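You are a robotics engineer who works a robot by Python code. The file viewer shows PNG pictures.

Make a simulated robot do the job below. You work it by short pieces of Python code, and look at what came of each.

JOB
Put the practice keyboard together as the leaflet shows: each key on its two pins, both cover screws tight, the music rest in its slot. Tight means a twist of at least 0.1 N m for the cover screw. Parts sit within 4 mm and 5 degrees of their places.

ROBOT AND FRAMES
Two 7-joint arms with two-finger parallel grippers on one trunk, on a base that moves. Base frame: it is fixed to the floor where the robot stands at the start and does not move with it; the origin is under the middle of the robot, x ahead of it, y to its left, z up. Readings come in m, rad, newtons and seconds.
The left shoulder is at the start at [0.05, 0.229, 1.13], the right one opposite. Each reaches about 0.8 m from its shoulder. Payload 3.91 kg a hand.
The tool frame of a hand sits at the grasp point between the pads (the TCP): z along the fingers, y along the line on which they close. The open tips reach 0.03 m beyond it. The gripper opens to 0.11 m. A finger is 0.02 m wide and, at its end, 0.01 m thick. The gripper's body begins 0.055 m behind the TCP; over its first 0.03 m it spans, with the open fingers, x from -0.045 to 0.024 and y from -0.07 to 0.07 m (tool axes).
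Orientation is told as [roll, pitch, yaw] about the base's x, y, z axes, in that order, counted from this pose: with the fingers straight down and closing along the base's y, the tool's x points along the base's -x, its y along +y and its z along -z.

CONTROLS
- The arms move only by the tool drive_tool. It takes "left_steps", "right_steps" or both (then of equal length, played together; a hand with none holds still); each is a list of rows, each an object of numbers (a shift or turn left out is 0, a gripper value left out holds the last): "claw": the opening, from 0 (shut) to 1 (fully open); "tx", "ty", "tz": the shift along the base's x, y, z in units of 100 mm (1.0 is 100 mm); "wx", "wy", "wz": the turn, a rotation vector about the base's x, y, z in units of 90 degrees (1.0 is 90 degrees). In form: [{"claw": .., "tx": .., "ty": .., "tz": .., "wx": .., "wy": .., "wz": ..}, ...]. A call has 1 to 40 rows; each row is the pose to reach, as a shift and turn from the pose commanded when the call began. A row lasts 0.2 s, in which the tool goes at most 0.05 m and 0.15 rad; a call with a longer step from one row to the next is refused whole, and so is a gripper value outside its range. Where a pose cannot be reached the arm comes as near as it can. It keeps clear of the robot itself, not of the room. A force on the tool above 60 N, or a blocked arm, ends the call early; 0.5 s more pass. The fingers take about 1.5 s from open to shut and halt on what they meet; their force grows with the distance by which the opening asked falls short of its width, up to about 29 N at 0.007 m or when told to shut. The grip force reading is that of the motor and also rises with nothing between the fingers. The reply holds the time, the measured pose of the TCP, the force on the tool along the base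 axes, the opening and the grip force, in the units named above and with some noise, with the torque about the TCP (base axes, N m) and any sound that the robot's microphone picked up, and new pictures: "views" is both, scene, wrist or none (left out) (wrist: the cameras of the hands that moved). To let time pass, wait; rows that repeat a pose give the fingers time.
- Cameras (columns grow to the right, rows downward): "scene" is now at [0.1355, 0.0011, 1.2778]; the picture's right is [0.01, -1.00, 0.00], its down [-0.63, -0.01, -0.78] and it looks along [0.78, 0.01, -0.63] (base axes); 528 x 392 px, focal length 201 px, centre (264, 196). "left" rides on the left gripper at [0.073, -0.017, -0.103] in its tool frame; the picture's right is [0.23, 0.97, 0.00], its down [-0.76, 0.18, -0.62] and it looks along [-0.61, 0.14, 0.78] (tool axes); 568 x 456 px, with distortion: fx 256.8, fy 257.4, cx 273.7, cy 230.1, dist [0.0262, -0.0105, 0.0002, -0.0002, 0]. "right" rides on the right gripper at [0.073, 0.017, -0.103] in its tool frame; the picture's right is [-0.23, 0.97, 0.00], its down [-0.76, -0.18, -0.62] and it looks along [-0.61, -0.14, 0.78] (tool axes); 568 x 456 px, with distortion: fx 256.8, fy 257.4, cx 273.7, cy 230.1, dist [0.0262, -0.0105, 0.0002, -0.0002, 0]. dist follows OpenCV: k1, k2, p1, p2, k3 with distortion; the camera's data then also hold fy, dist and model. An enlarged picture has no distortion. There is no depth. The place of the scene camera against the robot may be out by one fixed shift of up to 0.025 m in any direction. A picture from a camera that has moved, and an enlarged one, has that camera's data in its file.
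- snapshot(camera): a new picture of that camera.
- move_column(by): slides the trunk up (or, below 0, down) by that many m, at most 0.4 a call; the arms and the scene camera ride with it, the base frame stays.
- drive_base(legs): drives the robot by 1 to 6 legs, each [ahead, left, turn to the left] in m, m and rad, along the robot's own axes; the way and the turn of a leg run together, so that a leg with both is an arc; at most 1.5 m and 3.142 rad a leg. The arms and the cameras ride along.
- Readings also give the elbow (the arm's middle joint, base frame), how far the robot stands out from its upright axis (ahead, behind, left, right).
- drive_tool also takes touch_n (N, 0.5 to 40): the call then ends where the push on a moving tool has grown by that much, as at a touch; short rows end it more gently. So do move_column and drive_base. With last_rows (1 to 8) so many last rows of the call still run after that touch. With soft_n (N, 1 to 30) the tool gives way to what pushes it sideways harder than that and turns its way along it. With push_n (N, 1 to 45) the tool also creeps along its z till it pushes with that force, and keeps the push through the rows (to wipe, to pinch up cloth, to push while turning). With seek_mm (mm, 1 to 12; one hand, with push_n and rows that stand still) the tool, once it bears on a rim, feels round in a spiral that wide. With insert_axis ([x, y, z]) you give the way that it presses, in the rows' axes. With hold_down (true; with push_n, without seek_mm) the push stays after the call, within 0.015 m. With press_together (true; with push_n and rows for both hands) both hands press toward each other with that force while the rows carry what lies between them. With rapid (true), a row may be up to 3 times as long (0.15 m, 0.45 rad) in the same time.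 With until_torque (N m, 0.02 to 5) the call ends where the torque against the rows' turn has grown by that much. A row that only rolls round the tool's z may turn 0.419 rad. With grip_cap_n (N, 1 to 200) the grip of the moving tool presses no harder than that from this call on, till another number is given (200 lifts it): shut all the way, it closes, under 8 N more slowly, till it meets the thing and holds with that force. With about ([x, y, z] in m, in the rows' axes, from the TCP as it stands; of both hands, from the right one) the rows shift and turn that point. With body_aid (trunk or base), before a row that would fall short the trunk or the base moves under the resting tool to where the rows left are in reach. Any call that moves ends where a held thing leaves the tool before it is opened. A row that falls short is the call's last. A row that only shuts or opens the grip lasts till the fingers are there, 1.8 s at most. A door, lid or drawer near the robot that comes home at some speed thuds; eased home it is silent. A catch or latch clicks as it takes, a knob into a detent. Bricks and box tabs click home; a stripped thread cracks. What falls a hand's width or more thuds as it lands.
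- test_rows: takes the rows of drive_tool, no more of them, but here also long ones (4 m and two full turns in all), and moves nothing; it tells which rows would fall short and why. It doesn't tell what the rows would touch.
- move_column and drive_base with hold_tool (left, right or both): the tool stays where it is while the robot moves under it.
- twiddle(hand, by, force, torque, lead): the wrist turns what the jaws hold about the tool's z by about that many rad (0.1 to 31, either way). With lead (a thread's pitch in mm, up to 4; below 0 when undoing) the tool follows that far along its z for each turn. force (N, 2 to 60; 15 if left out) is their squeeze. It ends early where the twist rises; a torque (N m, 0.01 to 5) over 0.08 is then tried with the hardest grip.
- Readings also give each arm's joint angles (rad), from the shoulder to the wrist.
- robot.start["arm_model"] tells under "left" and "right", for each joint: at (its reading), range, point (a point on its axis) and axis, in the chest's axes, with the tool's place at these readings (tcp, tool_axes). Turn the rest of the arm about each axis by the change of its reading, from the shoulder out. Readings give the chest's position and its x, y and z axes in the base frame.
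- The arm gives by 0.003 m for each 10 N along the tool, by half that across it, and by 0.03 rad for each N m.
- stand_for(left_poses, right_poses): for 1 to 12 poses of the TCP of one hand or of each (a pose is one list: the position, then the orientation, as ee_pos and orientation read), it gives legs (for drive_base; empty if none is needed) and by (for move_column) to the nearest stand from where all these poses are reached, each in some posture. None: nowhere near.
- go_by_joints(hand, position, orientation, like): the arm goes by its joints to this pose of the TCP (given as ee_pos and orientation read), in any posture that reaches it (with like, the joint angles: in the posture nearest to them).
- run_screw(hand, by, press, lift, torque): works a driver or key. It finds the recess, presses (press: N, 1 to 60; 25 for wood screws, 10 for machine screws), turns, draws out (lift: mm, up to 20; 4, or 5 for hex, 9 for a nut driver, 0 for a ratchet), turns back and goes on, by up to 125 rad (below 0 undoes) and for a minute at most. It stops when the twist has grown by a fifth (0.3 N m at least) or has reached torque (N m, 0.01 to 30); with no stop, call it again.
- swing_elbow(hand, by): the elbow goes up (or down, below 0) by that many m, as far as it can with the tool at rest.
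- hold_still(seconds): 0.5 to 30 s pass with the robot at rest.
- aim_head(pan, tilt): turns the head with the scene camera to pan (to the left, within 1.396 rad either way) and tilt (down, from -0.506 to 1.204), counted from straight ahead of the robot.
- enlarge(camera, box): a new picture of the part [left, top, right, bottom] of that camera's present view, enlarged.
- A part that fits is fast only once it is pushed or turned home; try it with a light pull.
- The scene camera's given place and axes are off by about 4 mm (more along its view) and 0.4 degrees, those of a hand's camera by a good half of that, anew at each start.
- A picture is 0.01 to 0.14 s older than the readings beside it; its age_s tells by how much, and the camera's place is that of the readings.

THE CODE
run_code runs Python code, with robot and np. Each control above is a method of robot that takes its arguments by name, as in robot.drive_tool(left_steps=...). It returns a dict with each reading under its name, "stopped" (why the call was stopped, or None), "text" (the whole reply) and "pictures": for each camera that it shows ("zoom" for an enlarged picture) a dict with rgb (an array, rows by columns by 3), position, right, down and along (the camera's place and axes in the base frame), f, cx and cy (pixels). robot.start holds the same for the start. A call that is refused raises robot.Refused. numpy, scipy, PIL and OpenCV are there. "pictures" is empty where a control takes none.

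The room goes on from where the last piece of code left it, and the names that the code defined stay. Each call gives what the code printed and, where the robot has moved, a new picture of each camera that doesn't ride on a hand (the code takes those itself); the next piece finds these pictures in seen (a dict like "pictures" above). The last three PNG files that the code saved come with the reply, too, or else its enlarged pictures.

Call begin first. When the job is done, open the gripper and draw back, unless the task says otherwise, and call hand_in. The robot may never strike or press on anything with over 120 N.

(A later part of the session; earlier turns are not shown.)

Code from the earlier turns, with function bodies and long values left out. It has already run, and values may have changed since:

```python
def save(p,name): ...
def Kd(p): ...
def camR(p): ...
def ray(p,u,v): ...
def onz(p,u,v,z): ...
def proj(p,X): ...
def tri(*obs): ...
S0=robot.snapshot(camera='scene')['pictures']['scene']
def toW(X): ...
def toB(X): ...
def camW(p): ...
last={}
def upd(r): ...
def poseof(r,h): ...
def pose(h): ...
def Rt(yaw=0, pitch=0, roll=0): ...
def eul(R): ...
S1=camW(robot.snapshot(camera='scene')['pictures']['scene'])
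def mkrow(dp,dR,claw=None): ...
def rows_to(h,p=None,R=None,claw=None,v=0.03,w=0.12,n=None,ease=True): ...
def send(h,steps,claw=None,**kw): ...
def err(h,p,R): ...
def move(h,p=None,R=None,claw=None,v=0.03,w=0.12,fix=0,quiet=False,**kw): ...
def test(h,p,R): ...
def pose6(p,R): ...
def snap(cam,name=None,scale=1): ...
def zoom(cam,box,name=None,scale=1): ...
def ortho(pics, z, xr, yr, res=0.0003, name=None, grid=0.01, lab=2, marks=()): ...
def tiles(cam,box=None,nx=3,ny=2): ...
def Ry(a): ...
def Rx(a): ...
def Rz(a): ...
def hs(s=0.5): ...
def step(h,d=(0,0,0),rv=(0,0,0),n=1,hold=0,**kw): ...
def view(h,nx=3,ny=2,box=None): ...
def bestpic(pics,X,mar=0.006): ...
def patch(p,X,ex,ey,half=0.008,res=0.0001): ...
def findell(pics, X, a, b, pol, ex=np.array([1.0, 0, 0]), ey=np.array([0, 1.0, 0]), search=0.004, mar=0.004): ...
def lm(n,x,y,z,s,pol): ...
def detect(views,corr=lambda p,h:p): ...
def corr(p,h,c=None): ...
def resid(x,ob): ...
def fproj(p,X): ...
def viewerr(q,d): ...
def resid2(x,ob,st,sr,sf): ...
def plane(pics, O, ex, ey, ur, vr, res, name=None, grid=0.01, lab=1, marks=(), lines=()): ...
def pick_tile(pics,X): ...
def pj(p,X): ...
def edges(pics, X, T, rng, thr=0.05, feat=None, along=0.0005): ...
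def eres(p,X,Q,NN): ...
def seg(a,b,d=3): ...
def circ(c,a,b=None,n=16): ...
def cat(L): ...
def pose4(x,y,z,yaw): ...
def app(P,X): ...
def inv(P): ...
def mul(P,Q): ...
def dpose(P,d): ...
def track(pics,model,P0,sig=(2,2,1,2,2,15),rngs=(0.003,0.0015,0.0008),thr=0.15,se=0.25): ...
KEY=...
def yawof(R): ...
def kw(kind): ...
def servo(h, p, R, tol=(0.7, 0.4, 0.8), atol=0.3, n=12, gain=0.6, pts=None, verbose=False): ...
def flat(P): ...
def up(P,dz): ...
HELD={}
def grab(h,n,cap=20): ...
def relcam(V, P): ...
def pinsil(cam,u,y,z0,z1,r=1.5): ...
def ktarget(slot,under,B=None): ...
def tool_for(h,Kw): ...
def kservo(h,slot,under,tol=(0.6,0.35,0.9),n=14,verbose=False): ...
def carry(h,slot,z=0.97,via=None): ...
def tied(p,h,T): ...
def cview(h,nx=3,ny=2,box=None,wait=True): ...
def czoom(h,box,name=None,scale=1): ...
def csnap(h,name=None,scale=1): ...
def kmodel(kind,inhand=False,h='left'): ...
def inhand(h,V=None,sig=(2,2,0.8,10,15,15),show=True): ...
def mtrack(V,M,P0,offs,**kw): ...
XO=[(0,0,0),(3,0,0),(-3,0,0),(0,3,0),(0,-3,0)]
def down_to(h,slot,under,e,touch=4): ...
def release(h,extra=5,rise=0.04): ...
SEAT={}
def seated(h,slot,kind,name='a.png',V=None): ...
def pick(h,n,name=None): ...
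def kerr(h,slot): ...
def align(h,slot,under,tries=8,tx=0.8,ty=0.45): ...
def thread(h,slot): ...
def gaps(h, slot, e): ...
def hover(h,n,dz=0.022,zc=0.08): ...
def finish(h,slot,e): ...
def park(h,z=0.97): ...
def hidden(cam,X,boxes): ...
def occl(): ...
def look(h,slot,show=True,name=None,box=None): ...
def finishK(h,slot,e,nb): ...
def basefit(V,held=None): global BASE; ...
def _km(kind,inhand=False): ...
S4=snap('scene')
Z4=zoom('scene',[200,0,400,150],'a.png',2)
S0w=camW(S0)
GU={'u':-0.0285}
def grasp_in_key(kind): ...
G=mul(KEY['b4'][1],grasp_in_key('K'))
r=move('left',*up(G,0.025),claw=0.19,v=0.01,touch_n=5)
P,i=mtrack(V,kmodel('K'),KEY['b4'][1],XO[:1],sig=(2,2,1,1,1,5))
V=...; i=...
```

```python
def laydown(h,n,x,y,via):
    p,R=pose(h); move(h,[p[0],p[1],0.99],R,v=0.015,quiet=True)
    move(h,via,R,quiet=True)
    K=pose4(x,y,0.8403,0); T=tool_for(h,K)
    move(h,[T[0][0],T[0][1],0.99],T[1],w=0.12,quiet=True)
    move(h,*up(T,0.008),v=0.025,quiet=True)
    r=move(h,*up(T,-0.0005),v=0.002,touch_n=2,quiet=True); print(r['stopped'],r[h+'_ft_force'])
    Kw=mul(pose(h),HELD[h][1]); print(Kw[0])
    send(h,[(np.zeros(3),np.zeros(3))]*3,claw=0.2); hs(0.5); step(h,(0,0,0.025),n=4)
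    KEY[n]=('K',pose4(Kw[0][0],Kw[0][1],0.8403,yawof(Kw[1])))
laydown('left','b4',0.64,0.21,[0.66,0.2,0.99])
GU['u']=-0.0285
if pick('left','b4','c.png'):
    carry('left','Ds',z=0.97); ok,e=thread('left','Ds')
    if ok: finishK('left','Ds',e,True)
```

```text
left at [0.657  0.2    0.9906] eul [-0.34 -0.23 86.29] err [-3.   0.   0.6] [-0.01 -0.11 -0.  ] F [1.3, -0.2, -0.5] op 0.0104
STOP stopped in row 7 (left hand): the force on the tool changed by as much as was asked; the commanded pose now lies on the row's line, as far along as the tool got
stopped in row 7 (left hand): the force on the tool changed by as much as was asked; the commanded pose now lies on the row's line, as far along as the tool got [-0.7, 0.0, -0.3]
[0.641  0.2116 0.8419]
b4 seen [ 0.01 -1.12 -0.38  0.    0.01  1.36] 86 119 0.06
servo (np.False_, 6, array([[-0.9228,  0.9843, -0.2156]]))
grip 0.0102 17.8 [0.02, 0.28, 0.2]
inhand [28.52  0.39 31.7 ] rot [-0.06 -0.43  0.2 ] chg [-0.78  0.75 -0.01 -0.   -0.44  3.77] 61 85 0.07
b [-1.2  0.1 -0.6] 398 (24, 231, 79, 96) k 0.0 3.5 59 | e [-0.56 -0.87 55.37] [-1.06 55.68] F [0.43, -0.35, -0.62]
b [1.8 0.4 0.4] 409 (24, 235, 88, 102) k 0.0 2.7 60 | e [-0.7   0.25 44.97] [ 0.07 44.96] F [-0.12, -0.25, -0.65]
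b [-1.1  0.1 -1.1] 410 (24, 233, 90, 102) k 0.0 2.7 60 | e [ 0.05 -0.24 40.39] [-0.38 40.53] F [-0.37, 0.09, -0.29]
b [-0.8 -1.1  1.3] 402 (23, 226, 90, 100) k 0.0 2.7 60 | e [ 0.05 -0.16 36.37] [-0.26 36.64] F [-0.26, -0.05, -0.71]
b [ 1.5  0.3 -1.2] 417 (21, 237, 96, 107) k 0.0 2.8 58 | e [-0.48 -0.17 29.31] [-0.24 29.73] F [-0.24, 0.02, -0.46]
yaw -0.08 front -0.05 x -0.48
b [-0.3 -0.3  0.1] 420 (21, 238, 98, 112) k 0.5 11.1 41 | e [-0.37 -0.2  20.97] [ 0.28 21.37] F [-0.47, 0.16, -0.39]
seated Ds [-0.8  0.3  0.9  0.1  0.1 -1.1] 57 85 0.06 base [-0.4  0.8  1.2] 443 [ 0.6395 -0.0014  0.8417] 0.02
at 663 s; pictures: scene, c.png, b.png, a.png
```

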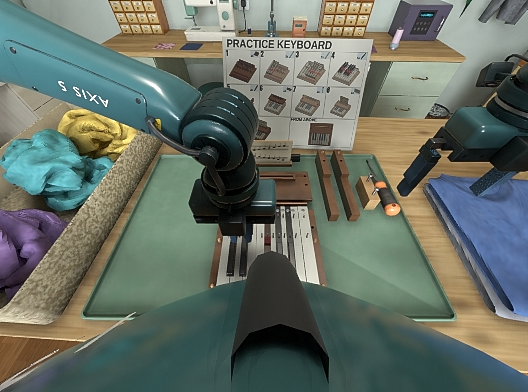

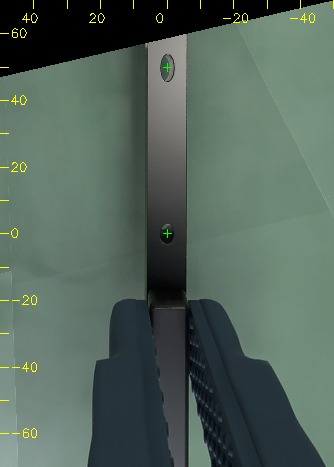

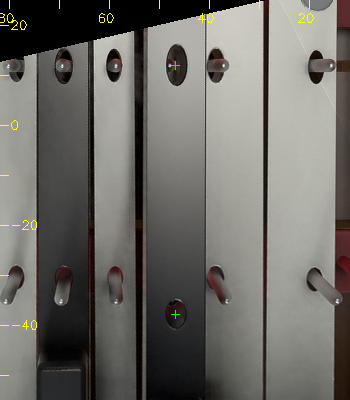

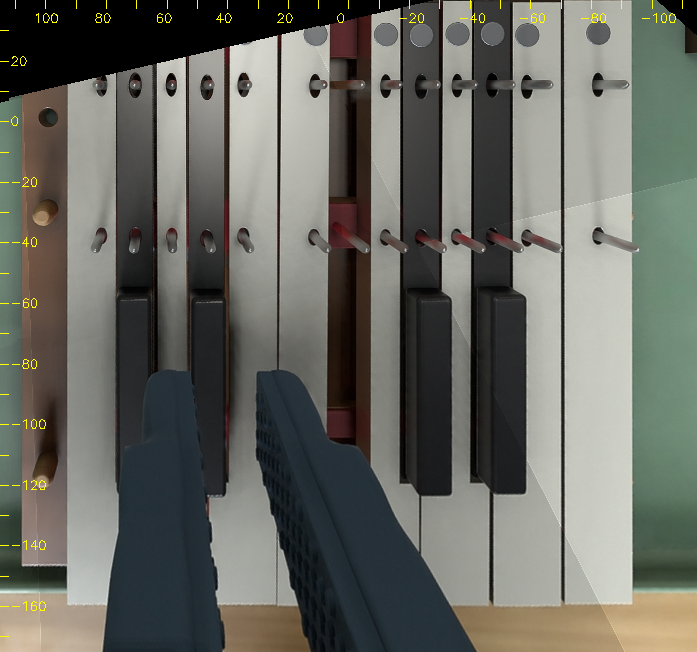

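```python
SEAT['Ds']=('K',ktarget('Ds',12.4,(np.zeros(3),np.eye(3))))
park('left',1.0); move('left',[0.62,0.26,1.02],Rt(180),quiet=True)
GU['u']=-0.067
G=mul(KEY['b5'][1],grasp_in_key('K')); print(G[0],eul(G[1]))
move('right',[0.72,-0.2,1.02],Rt(-89),claw=0.19,quiet=True)
print(test('right',*G)); print(test('right',*up(G,0.11)))
move('right',*up(G,0.10))
V=cview('right',4,3); print(V[0]['position'],last['right_joint angles'])
P,i=mtrack(V,kmodel('K'),KEY['b5'][1],XO,sig=(3,3,1,1,1,10)); print(i['d'],i['n'])
ortho(V,0.8403,(0.80,0.93),(-0.16,0.02),0.0002,'a.png',marks=[P[0],G[0]]);
```

```text
[ 0.8846 -0.0923  0.8723] [  0.    0.  -88.9]
every row is in reach
every row is in reach
right at [ 0.883  -0.0914  0.9716] eul [ -0.23  -0.06 -88.92] err [-1.6  0.9 -0.7] [-0.06  0.23 -0.02] F [-0.3, 0.2, -0.6] op 0.0212
[ 0.8965 -0.0158  1.0755] [1.71, 0.176, -1.801, 0.874, -1.333, 1.506, -0.913]
[ 1.4438 -0.4984 -0.0316 -0.0032 -0.0006 -4.7443] 45
at 673 s; pictures: scene, a.png
```

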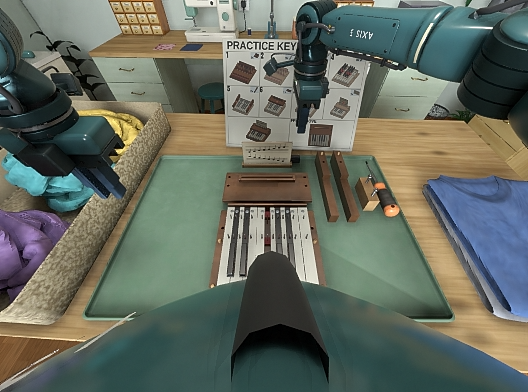

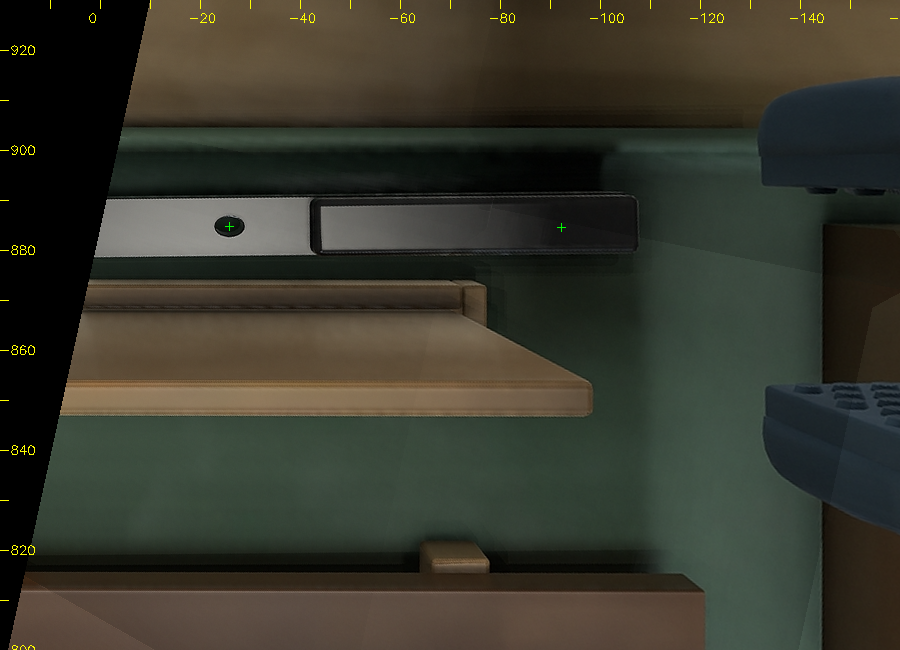

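```python
KEY['b5']=('K',flat(P)); G=mul(KEY['b5'][1],grasp_in_key('K'))
r=move('right',*up(G,0.025),claw=0.19,v=0.01,touch_n=4)
V=cview('right'); P,i=mtrack(V,kmodel('K'),KEY['b5'][1],XO[:1],sig=(2,2,1,1,1,5)); print(i['d'],i['n'])
csnap('right','b.png',1.3)
if not r['stopped'] and i['n']>25:
    KEY['b5']=('K',flat(P))
    if grab('right','b5'): V,i=inhand('right',sig=(2,2,0.5,2,5,5))
    csnap('right','a.png',1.3)
```

```text
right at [ 0.8871 -0.0924  0.8977] eul [ -0.11  -0.06 -89.04] err [1.4 0.4 0.4] [-0.06  0.11  0.13] F [-0.1, 0.1, -0.7] op 0.0212
[ 0.4357  1.1576 -0.1026 -0.0025 -0.0013 -0.4927] 41
right at [ 0.8873 -0.0939  0.877 ] eul [ -0.17  -0.11 -89.44] err [ 1.2 -2.2  1.8] [-0.12  0.17 -0.24] F [0.1, -0.4, 0.3] op 0.0212
servo (np.True_, 2, array([[-0.6836,  0.355 ,  0.3342]]))
grip 0.0103 18.8 [-0.07, 0.16, 0.14]
inhand [67.35  0.56 31.7 ] rot [-0.23 -0.17 -0.21] chg [-0.58  0.74  0.03  0.    0.03  0.21] 31 85 0.03
at 683 s; pictures: scene, b.png, a.png
```

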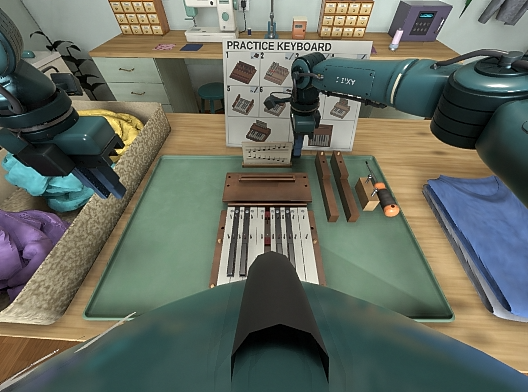

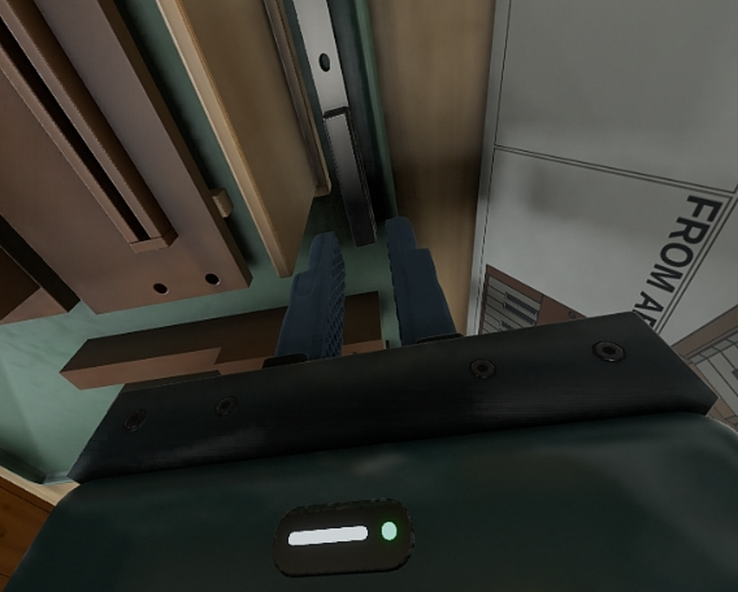

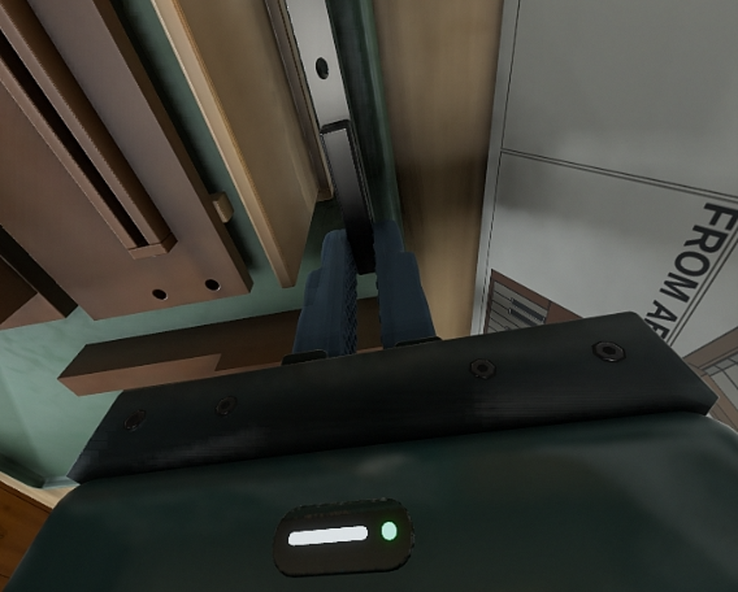

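```python
laydown('right','b5',0.575,-0.25,[0.62,-0.24,0.99])
GU['u']=-0.0285
if pick('right','b5','c.png'):
    carry('right','Fs',z=0.97); ok,e=thread('right','Fs')
    if ok: finishK('right','Fs',e,True)
```

```text
right at [ 0.5538 -0.2469  0.9899] eul [  -0.17   -0.06 -144.39] err [46.1  2.9 -0.1] [-0.02 -0.13 35.41] F [0.7, 0.2, -0.2] op 0.0103
right at [ 0.5522 -0.2465  0.9876] eul [  -0.06   -0.17 -145.36] err [ 44.5   3.3 107.4] [-0.16 -0.05 34.43] F [-0.5, 0.5, -0.7] op 0.0103
right at [ 0.554  -0.2478  0.9776] eul [  -0.86   -0.4  -148.68] err [ 46.2   2.  105.9] [ 0.55  0.4  31.11] F [0.7, 0.5, -1.1] op 0.0103
None [0.7, 0.5, -1.1]
[ 0.6114 -0.213   0.9454]
b5 seen [-1.7   2.87  0.01  0.   -0.   11.95] 24 119 0.09
Traceback (most recent call last):
  File "code60", line 4, in <module>
    if pick('right','b5','c.png'):
       ~~~~^^^^^^^^^^^^^^^^^^^^^^
  File "code34", line 12, in pick
    V=hover(h,n)
  File "code36", line 10, in hover
    else: raise RuntimeError('key not found')
          ^^^^^^^^^^^^^^^^^^^^^^^^^^^^^^^^^^^
RuntimeError: key not found
at 699 s; pictures: scene, 2001_zoom.png, 2002_zoom.png, 2003_zoom.png
```

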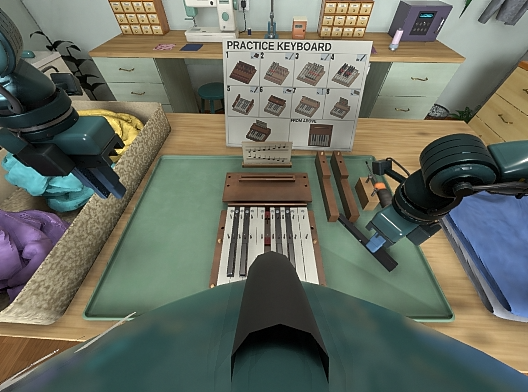

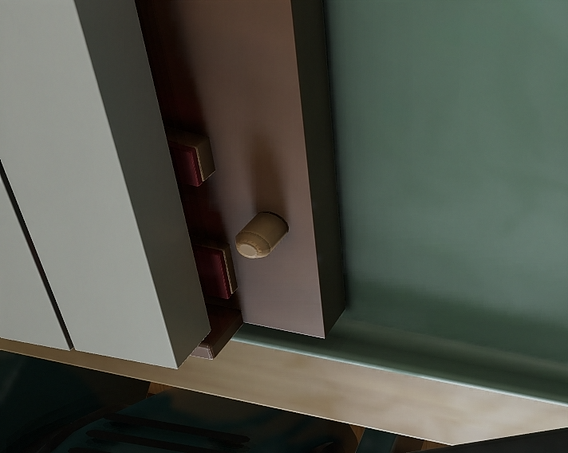

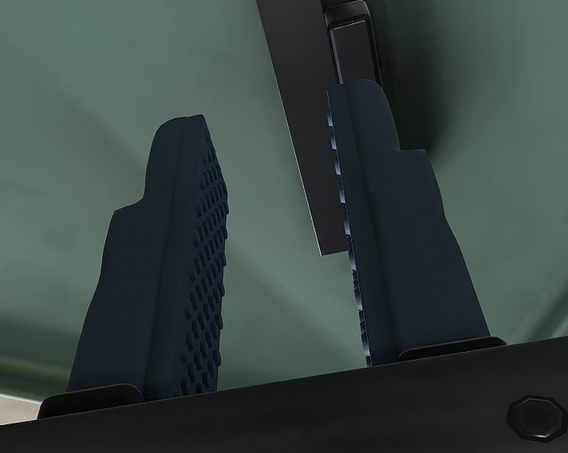

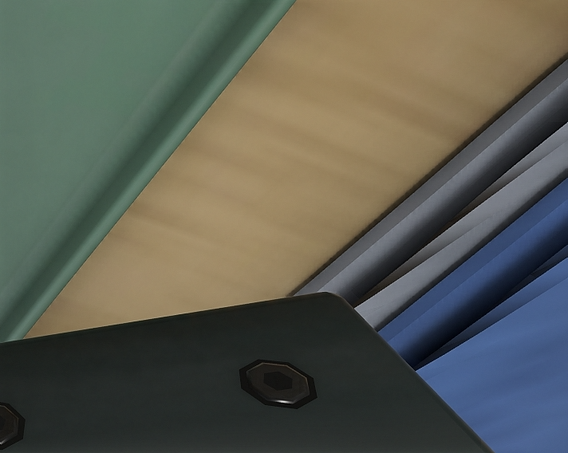

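```python
print(last['text'])
_move=move
def move(h,p=None,R=None,claw=None,strict=True,**kw):
    p0,Rc=pose(h); p=p0 if p is None else np.array(p,float); R=Rc if R is None else R
    r=_move(h,p,R,claw,**kw); e,a=err(h,p,R)
    if strict and not ('touch_n' in kw and r['stopped']) and (np.linalg.norm(e)>6 or np.linalg.norm(a)>2.5):
        print(r['text']); raise RuntimeError('move fell short')
    return r
p,R=pose('right'); move('right',p+[0.02,0,0.06],R,claw=0.8)
V=cview('right'); ortho(V,0.838,(0.46,0.72),(-0.34,-0.12),0.00025,'a.png');
zoom('scene',[300,190,440,294],'b.png',2);
```

```text
time: 698.6
left_ee_pos: [0.7004, 0.2366, 1.0193]
left_orientation: [0.0, 0.002, -2.868]
left_ft_force: [0.2, 0.3, 0.6]
left_mean force: [0.05, 0.08, 0.2]
left_moment: [0.02, -0.04, 0.0]
left_opening: 0.0142
left_grasp_force: 0.0
left_joint angles: [2.089, 1.18, -1.887, 2.251, -1.318, 1.58, 1.044]
left_elbow: [0.4731, 0.4322, 1.2035]
right_ee_pos: [0.8001, -0.2434, 0.8951]
right_orientation: [0.003, 0.003, -2.33]
right_ft_force: [-0.8, 0.6, -0.2]
right_mean force: [0.25, -0.06, -0.06]
right_moment: [0.01, 0.0, 0.01]
right_opening: 0.0232
right_grasp_force: 0.1
right_joint angles: [1.806, 1.11, -2.059, 2.388, -1.707, 1.307, 0.731]
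right_elbow: [0.7702, -0.5321, 1.1678]
trunk travel left (down, up): [-0.357, 0.146]
robot x, y, heading: [0.4416, -0.1009, 0.27]
stands out: [0.44, 0.295, 0.573, 0.563]
chest position: [0.444, -0.1033, 1.1389]
chest axes: [[0.9634, 0.2681, 0.0], [-0.2681, 0.9634, 0.0], [0.0, 0.0, 1.0]]
head pan, tilt: [0.0, 0.899]
right at [ 0.6085 -0.2284  0.9553] eul [   0.17    0.29 -148.97] err [-0.2  0.   0.2] [ 0.06 -0.1   0.  ] F [0.2, -0.8, -0.1] op 0.0882
at 700 s; pictures: scene, a.png, b.png
```

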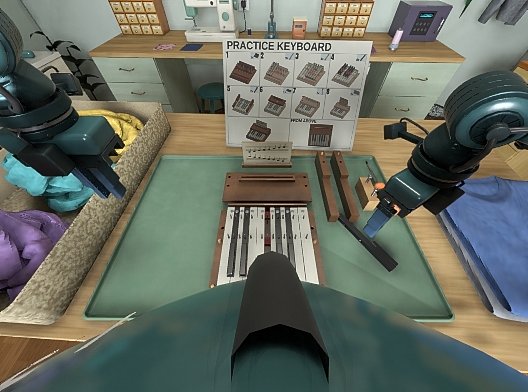

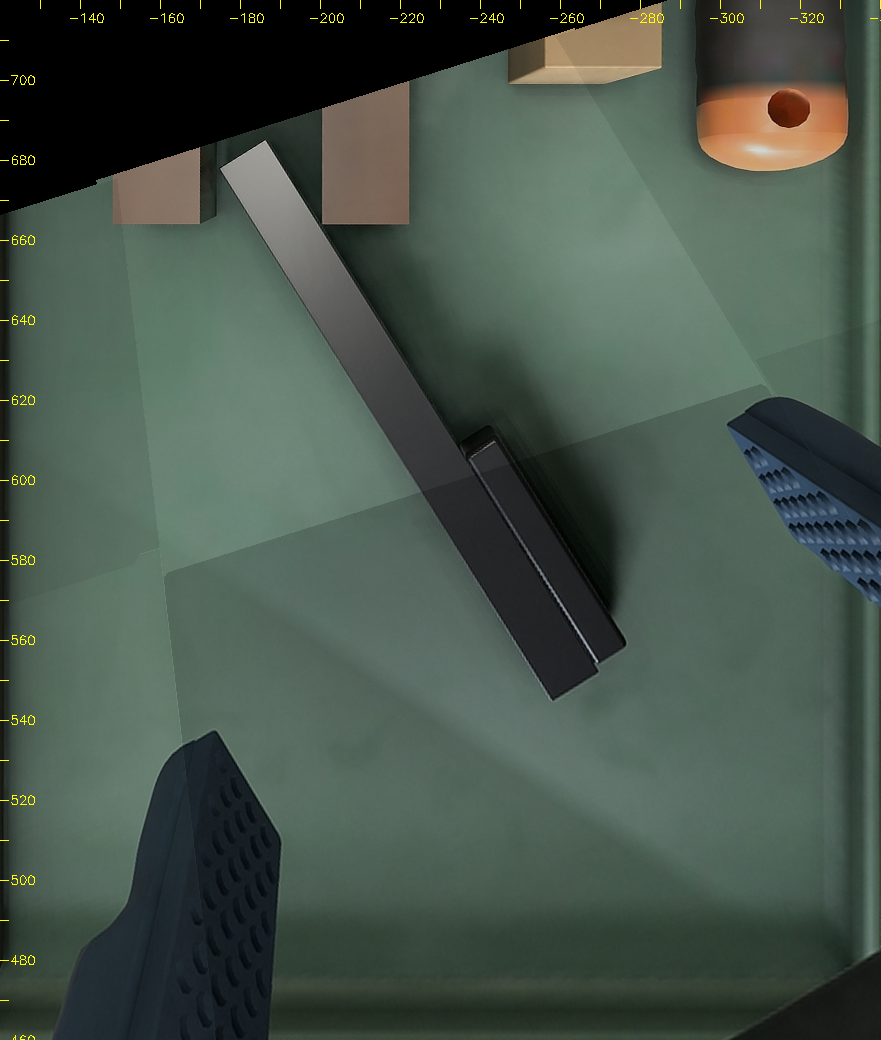

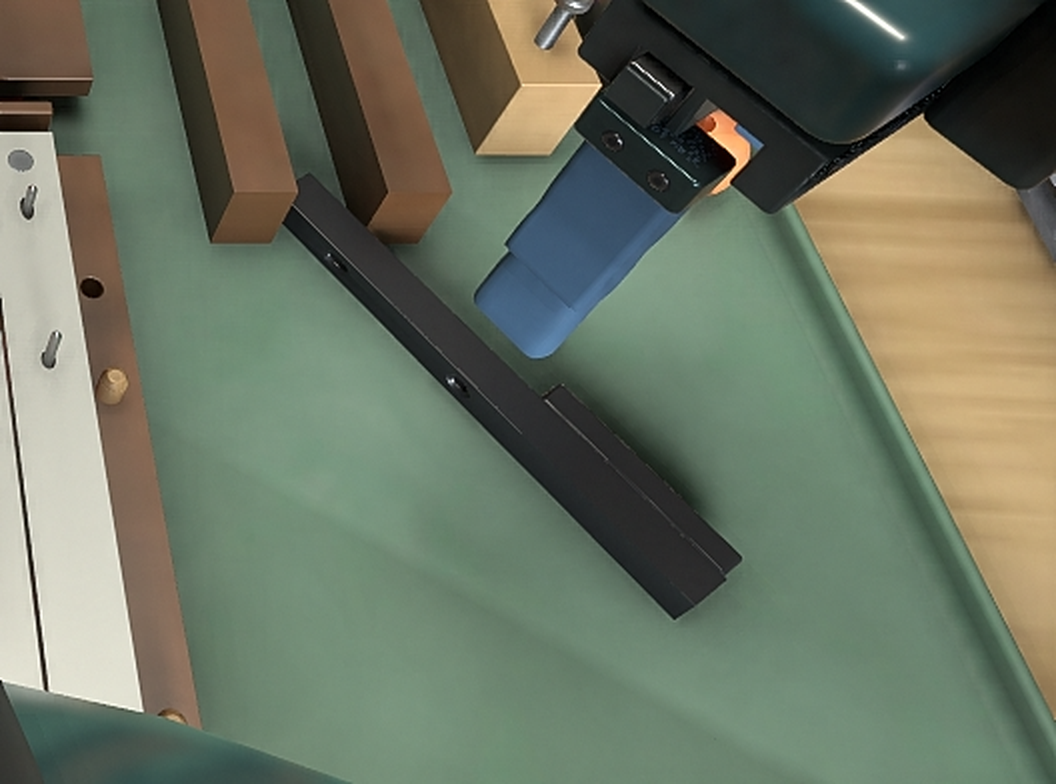

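```python
move('right',[0.66,-0.22,0.99],Rt(-148),quiet=True)
r=upd(robot.drive_base(legs=[[-0.085,0,0]])); print(r['stopped'],toW(r['chest position']))
KS=(np.array([0.6195,-0.2271,0.8323]),Rz(32.1)@Rx(90)); print(KS[1])
SM=cat([seg((-78,5.75,-14),(75,5.75,-14)),seg((-14,5.75,0),(75,5.75,0)),seg((77.3,5.75,-13),(77.3,5.75,-1),1.5),seg((-80,5.75,-13),(-80,5.75,-1),1.5)])
def Gside(K): return app(K,[0.022,0.02775,-0.007]),Rt(yawof(K[1])+180)
G=Gside(KS); move('right',*up(G,0.07),claw=25/110,quiet=True); move('right',*up(G,0.03),quiet=True)
V=cview('right'); P,i=mtrack(V,SM,KS,[(0,0,0),(0,0,3),(0,0,-3),(3,0,0),(-3,0,0)],sig=(3,3,0.5,1,1,20)); print(i['d'],i['n'],i['N'])
ortho(V,0.838,(0.55,0.72),(-0.30,-0.13),0.00025,'a.png',marks=[app(P,[0,.00575,0]),app(P,[0.022,.00575,-0.007]),app(P,[0.0773,.00575,-0.014])]);
```

```text
None [0.1954 0.0004 1.1376]
[[ 0.8471 -0.      0.5314]
 [ 0.5314  0.     -0.8471]
 [ 0.      1.      0.    ]]
[ 0.2279  0.1206  0.1496  0.0178  0.     -1.4219] 72 96
at 705 s; pictures: scene, a.png
```

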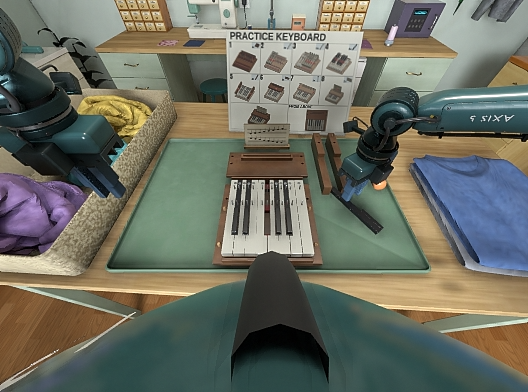

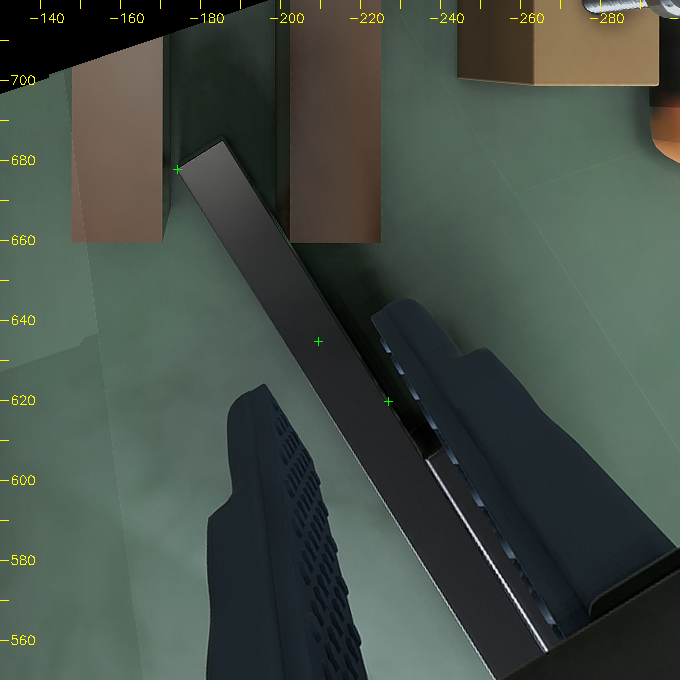

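```python
KS=(P[0],Rz(yawof(P[1]))@Rx(90))
G=(app(KS,[0.018,0.02725,-0.007]),Rt(yawof(KS[1])+180))
move('right',*up(G,0.018),v=0.005,quiet=True); servo('right',*up(G,0.018),tol=(1,1,1),n=3)
r=move('right',*G,v=0.004,touch_n=4)
if not r['stopped']:
    print(servo('right',*G,tol=(0.9,0.9,0.9),n=3))
    send('right',[(np.zeros(3),np.zeros(3))]*2,claw=0.0,grip_cap_n=22); hs(0.5); print(last['right_opening'],last['right_grasp_force'],last['right_mean force'])
    KR=mul(inv(pose('right')),KS)
    step('right',(0,0,0.003),n=2); step('right',-0.03*KS[1][:,0],n=6); step('right',(0,0,0.06),n=5)
    V=cview('right'); T=pose('right'); P,i=mtrack(V,SM,mul(T,KR),[(0,0,0)],sig=(3,3,0.5,3,3,20)); print(i['d'],i['n'],i['N']); KR=mul(inv(T),P); print(KR)
    csnap('right','a.png',1.3)
```

```text
right at [ 0.6311 -0.2128  0.8595] eul [  -0.11    0.06 -147.99] err [-0.2 -1.3 -0.2] [ 0.13  0.01 -0.01] F [0.3, 0.1, 0.0] op 0.0251
(np.False_, 3, array([[-0.0815,  0.9113, -0.3996]]))
0.013 19.0 [-0.01, -0.54, -0.31]
[ 0.3412  0.0673 -0.0355 -0.0439  0.0149  4.3313] 52 96
(array([-0.018 ,  0.0077,  0.0269]), array([[ 1.    , -0.002 ,  0.0036],
       [-0.0036,  0.003 ,  1.    ],
       [-0.002 , -1.    ,  0.003 ]]))
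at 716 s; pictures: scene, a.png
```

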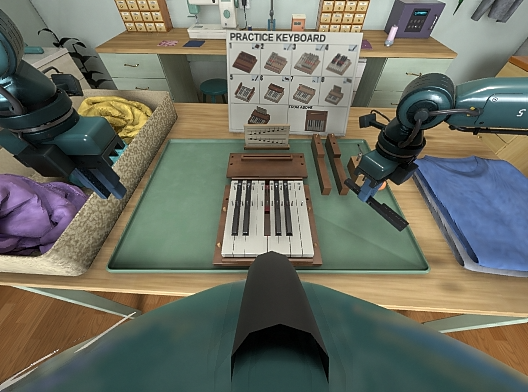

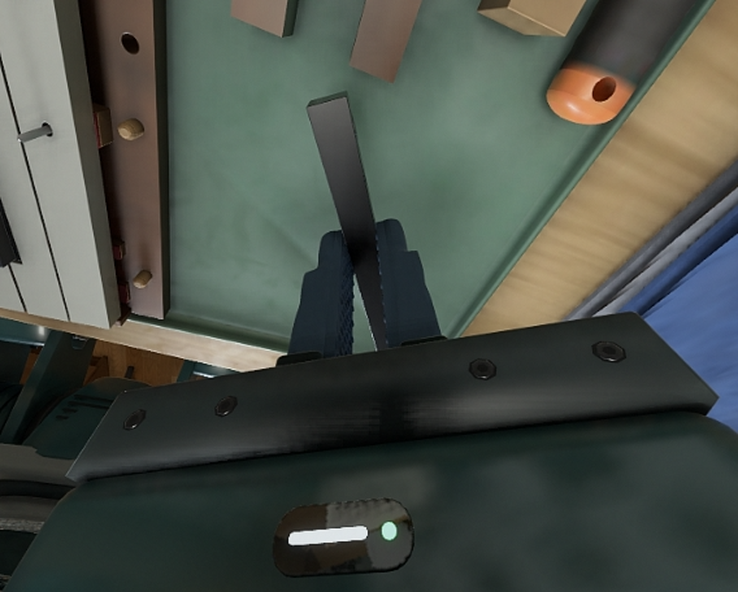

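```python
def testpath(h,L):
    p0,Rc=pose(h)
    return robot.test_rows(**{h+'_steps':[mkrow(np.array(p)-p0,R@Rc.T) for p,R in L]})['text']
move('right',[0.62,-0.2,1.04],Rt(-148),quiet=True)
move('right',[0.62,-0.15,1.04],Rt(-75),quiet=True)
for ky in (180,160,140):
  for KH in [pose4(0.64,0.0,1.02,ky),pose4(0.64,0.03,1.05,ky)]:
    T=mul(KH,inv(KR)); print(ky,T[0],T[1][:,2].round(2),testpath('right',[([0.62,-0.1,1.04],Rt(ky-180)),T]))
    G=mul(KH,grasp_in_key('K')); print('   L',testpath('left',[([0.62,0.15,1.1],Rt(90)),up(G,0.05),G]))
```

```text
180 [ 0.6219 -0.0269  1.0123] [0. 1. 0.] every row is in reach
   L left hand would fall short: row 2, 3 (row 2: joint 3, 7 at its end (1 is at the shoulder); short by 0.025 m and 0.768 rad; another posture of the arm reaches the last pose; with body_aid the robot looks for a place from which the rows are in reach)
180 [0.6219 0.0031 1.0423] [0. 1. 0.] every row is in reach
   L left hand would fall short: row 2, 3 (row 2: joint 3, 7 at its end (1 is at the shoulder); short by 0.02 m and 0.75 rad; another posture of the arm reaches the last pose; with body_aid the robot looks for a place from which the rows are in reach)
160 [ 0.6138 -0.0191  1.0123] [0.34 0.94 0.  ] every row is in reach
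   L left hand would fall short: row 2, 3 (row 2: joint 3, 7 at its end (1 is at the shoulder); short by 0.015 m and 0.419 rad; another posture of the arm reaches the last pose; with body_aid the robot looks for a place from which the rows are in reach)
160 [0.6138 0.0109 1.0423] [0.34 0.94 0.  ] every row is in reach
   L left hand would fall short: row 2, 3 (row 2: joint 3, 7 at its end (1 is at the shoulder); short by 0.013 m and 0.401 rad; another posture of the arm reaches the last pose; with body_aid the robot looks for a place from which the rows are in reach)
140 [ 0.6088 -0.009   1.0123] [0.64 0.76 0.  ] every row is in reach
   L left hand would fall short: row 2, 3 (row 2: joint 3, 7 at its end (1 is at the shoulder); short by 0.004 m and 0.087 rad; another posture of the arm reaches the last pose; with body_aid the robot looks for a place from which the rows are in reach)
140 [0.6088 0.021  1.0423] [0.64 0.76 0.  ] every row is in reach
   L left hand would fall short: row 2, 3 (row 2: joint 3, 7 at its end (1 is at the shoulder); short by 0.002 m and 0.052 rad; another posture of the arm reaches the last pose; with body_aid the robot looks for a place from which the rows are in reach)
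at 721 s; pictures: scene
```

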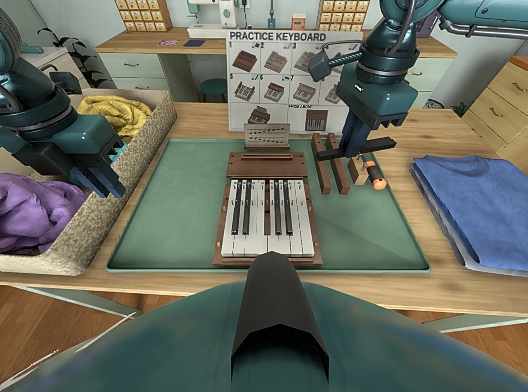

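```python
move('left',[0.60,0.26,1.13],Rt(90),claw=0.25,quiet=True); move('left',[0.62,0.24,1.13],Rt(0),quiet=True)
KH=pose4(0.63,0.0,1.02,180); T=mul(KH,inv(KR))
move('right',[0.62,-0.1,1.04],Rt(0),quiet=True)
move('right',*T,w=0.1)
KH=mul(pose('right'),KR); G=mul(flat(KH),grasp_in_key('K'))
print(testpath('left',[up(G,0.07),G])); print(last['right_elbow'],last['right_joint angles'])
move('left',*up(G,0.07))
V=cview('left'); P,i=mtrack(V,kmodel('K'),KH,XO,sig=(3,3,1,3,3,20)); print(i['d'],i['n'],i['N'])
ortho(relcam(V,P),0,(-0.09,0.09),(-0.06,0.06),0.00025,'a.png',marks=[[0,0,0],[.0498,0,0]]);
```

```text
right at [ 0.6107 -0.0268  1.0128] eul [90.18  0.29 -0.34] err [-1.2  0.1  0.5] [ 0.01  0.08 -0.23] F [-0.6, 0.3, -0.9] op 0.013
every row is in reach
[0.6826, -0.4924, 0.9757] [0.74, 0.794, -0.932, 1.908, -0.707, 0.688, -2.901]
left at [ 0.659  -0.0002  1.1212] eul [ 0.06 -0.06  0.06] err [ 1.6 -0.1 -1.3] [ 0.06 -0.06  0.29] F [-0.4, 0.4, 0.1] op 0.0273
[ 2.7295  1.8553  0.2073  0.0472  0.1077 -2.7959] 79 119
at 738 s; pictures: scene, a.png
```

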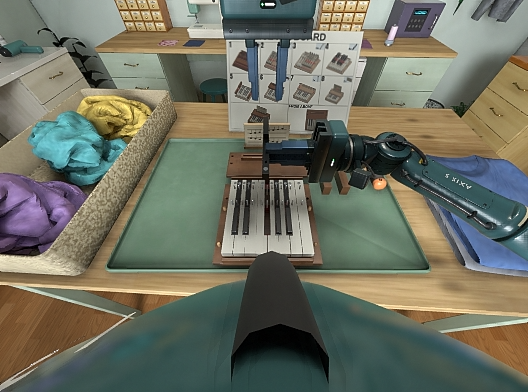

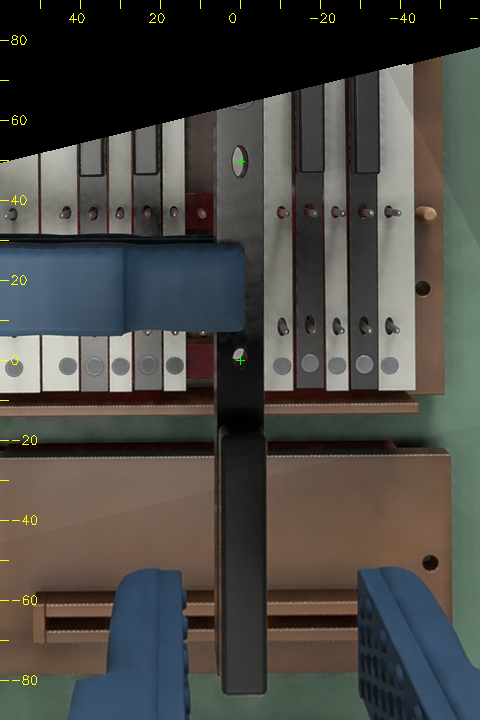

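```python
KH=P; G=mul(KH,grasp_in_key('K'))
move('left',*up(G,0.022),v=0.012,claw=0.2,touch_n=5)
V=cview('left'); P,i=mtrack(V,kmodel('K'),KH,XO[:1],sig=(2,2,1.5,3,3,10)); print(i['d'],i['n'],i['N'])
KH=P; G=up(mul(KH,grasp_in_key('K')),-0.0005)
r=move('left',*G,v=0.005,touch_n=4)
assert not r['stopped']
print(servo('left',*G,tol=(1,0.5,0.8),n=6))
send('left',[(np.zeros(3),np.zeros(3))]*2,claw=0.0,grip_cap_n=20); hs(0.5)
print(last['left_opening'],last['left_grasp_force'],last['left_mean force'],last['right_mean force'])
HELD['left']=('K',mul(inv(pose('left')),KH))
csnap('left','a.png',1.3); zoom('scene',[220,90,340,190],'b.png',1.5);
```

```text
left at [0.6589 0.0004 1.0762] eul [ 0.    0.34 -0.4 ] err [-1.3 -1.3  1.5] [-0.01  0.26 -0.01] F [-0.4, 0.9, -0.1] op 0.0223
[-0.9737 -0.5261  1.1286  0.058   0.0797  0.8213] 77 119
left at [0.6593 0.0019 1.0531] eul [ 0.06 -0.11 -0.52] err [ 0.1  0.7 -0.2] [ 0.04 -0.21 -0.17] F [-1.0, 0.0, 0.1] op 0.0223
(np.True_, 3, array([[-0.173 , -0.1521, -0.7895]]))
0.0104 18.2 [-0.39, 0.44, -0.15] [0.39, -0.27, -0.11]
at 746 s; pictures: scene, a.png, b.png
```

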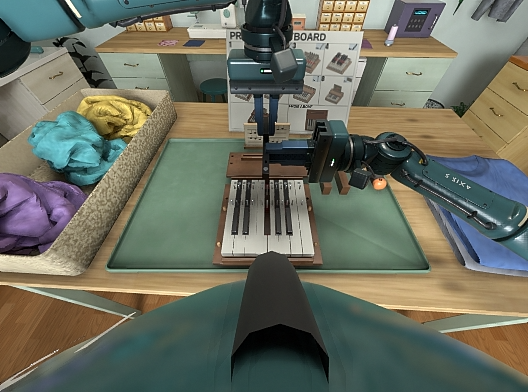

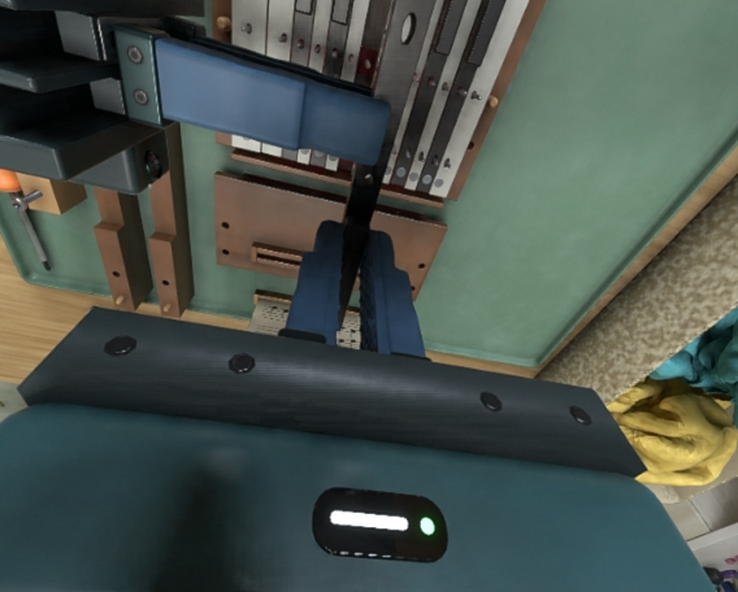

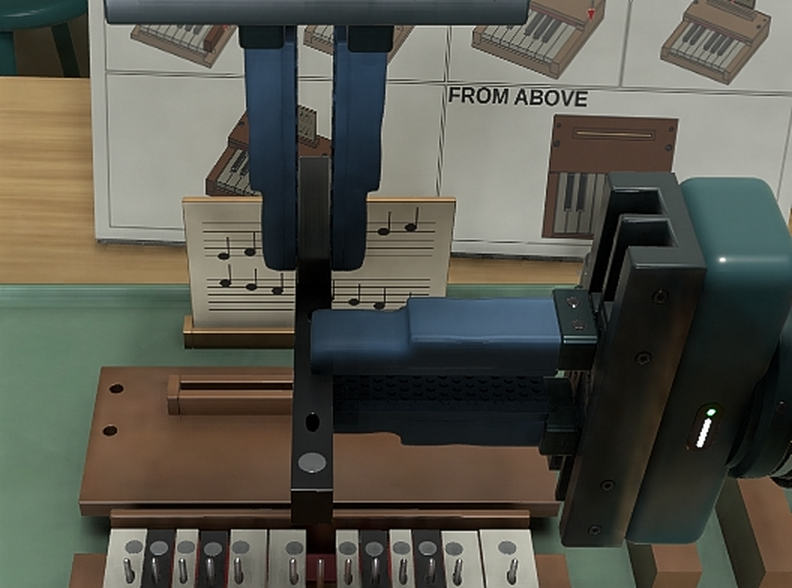

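```python
send('right',[(np.zeros(3),np.zeros(3))]*3,claw=0.26); hs(0.5)
step('right',(0,-0.05,0.0),n=5)
V,i=inhand('left',sig=(2,2,1.0,3,15,15))
move('right',[0.62,-0.14,1.06],Rt(0),w=0.1,quiet=True); move('right',[0.60,-0.30,1.05],Rt(-90),quiet=True)
P=mul(pose('left'),HELD['left'][1]); ortho(relcam(V,P),0,(-0.05,0.07),(-0.03,0.03),0.0002,'c.png',marks=[[0,0,0],[.0498,0,0]]);
```

```text
inhand [29.05  0.16 31.51] rot [ 0.21 -0.04 -0.42] chg [-0.54  0.43 -0.84  0.   -0.9  -1.33] 59 85 0.05
right at [ 0.6225 -0.1375  1.0599] eul [0.06 0.   0.  ] err [ 2.5  2.5 -0.1] [0.06 0.   0.  ] F [-0.5, -0.2, -0.6] op 0.0292
at 757 s; pictures: scene, c.png
```

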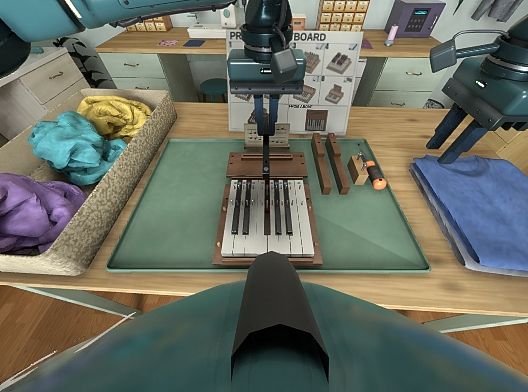

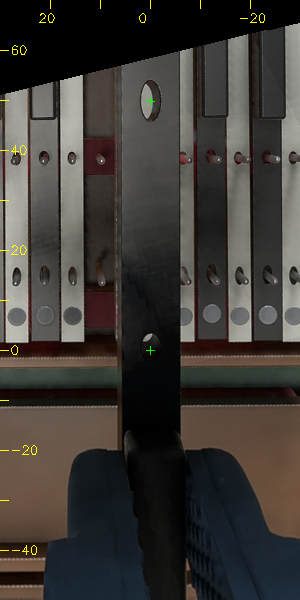

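```python
carry('left','Fs',z=1.0,via=([0.61,0.02,1.0],Rt(90))); ok,e=thread('left','Fs')
if ok: finishK('left','Fs',e,True)
```

```text
b [ 0.1 -1.4 -1.6] 387 (0, 173, 90, 120) k 0.1 5.6 56 | e [-1.01  0.84 55.21] [ 1.45 55.3 ] F [0.12, -0.4, 0.13]
b [ 1.  -0.   0.1] 393 (0, 174, 95, 124) k 0.0 2.3 58 | e [-0.35 -0.11 44.71] [ 0.22 44.85] F [0.07, 0.12, -0.2]
b [-1.1 -0.2  0.5] 394 (0, 171, 99, 125) k 0.0 2.5 58 | e [-0.37  0.01 40.64] [ 0.34 40.9 ] F [0.02, -0.23, -0.02]
b [0.1 0.9 0.3] 399 (0, 182, 102, 130) k 0.0 2.7 58 | e [-0.28 -0.03 35.39] [ 0.33 35.79] F [0.09, 0.3, -0.29]
b [ 0.8 -0.9 -0.6] 351 (0, 188, 108, 128) k 0.0 2.6 57 | e [ 0.71 -0.15 29.2 ] [ 0.26 29.74] F [-0.16, 0.06, 0.26]
yaw 0.46 front -0.79 x 0.71
b [-1.2  0.6  0.8] 356 (0, 192, 109, 130) k 0.0 2.6 59 | e [ 0.12 -0.33 29.58] [-0.17 30.17] F [0.13, 0.01, -0.09]
yaw 0.18 front -0.58 x 0.12
b [ 0.6 -0.1 -1.6] 369 (0, 201, 114, 136) k 0.0 2.6 53 | e [ 0.02 -0.07 22.2 ] [ 0.12 22.91] F [-0.11, -0.23, 0.31]
seated Fs [-0.5 -0.8  1.9 -0.5  1.4 18.3] 36 85 0.17 base [1.  0.6 1.5] 433 [ 0.6405 -0.0019  0.841 ] -0.03
at 782 s; pictures: scene, b.png, a.png
```

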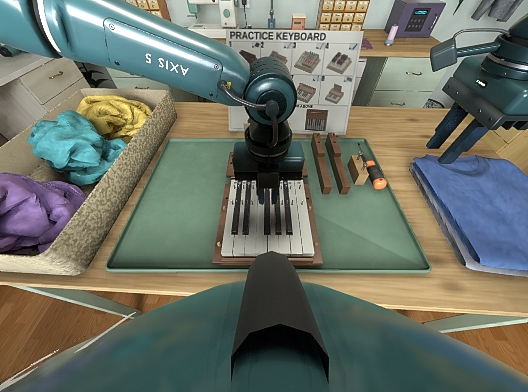

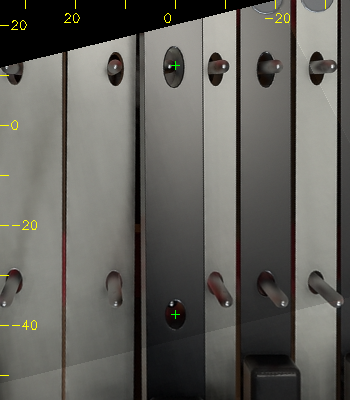

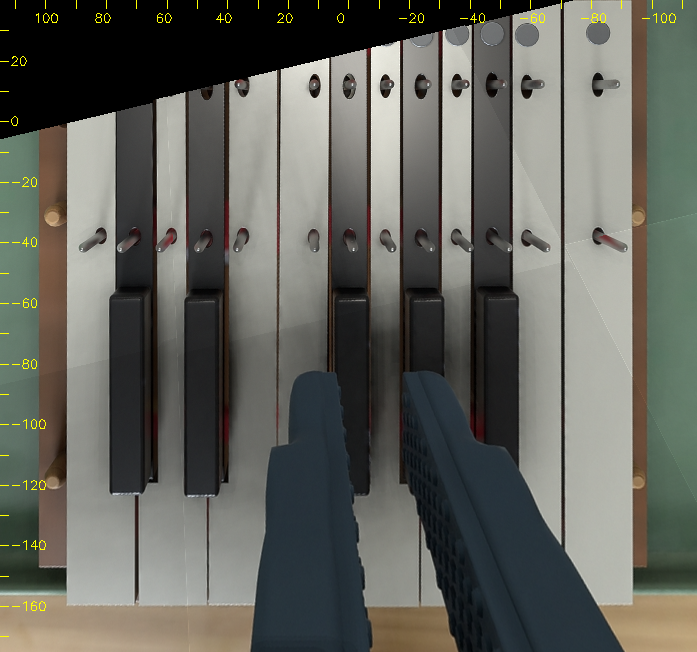

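```python
SEAT['Fs']=('K',ktarget('Fs',12.4,(np.zeros(3),np.eye(3))))
move('left',[0.62,0.0,1.0],Rt(180),claw=1.0,quiet=True)
V=cview('left',4,3); P,i=basefit(V); ortho(relcam(V,P),0.0265,(-0.175,0.055),(-0.125,0.125),0.00025,'a.png')
move('left',[0.62,0.25,1.02],Rt(180),quiet=True)
zoom('scene',[205,170,335,270],'b.png',2);
```

```text
at 786 s; pictures: scene, a.png, b.png
```

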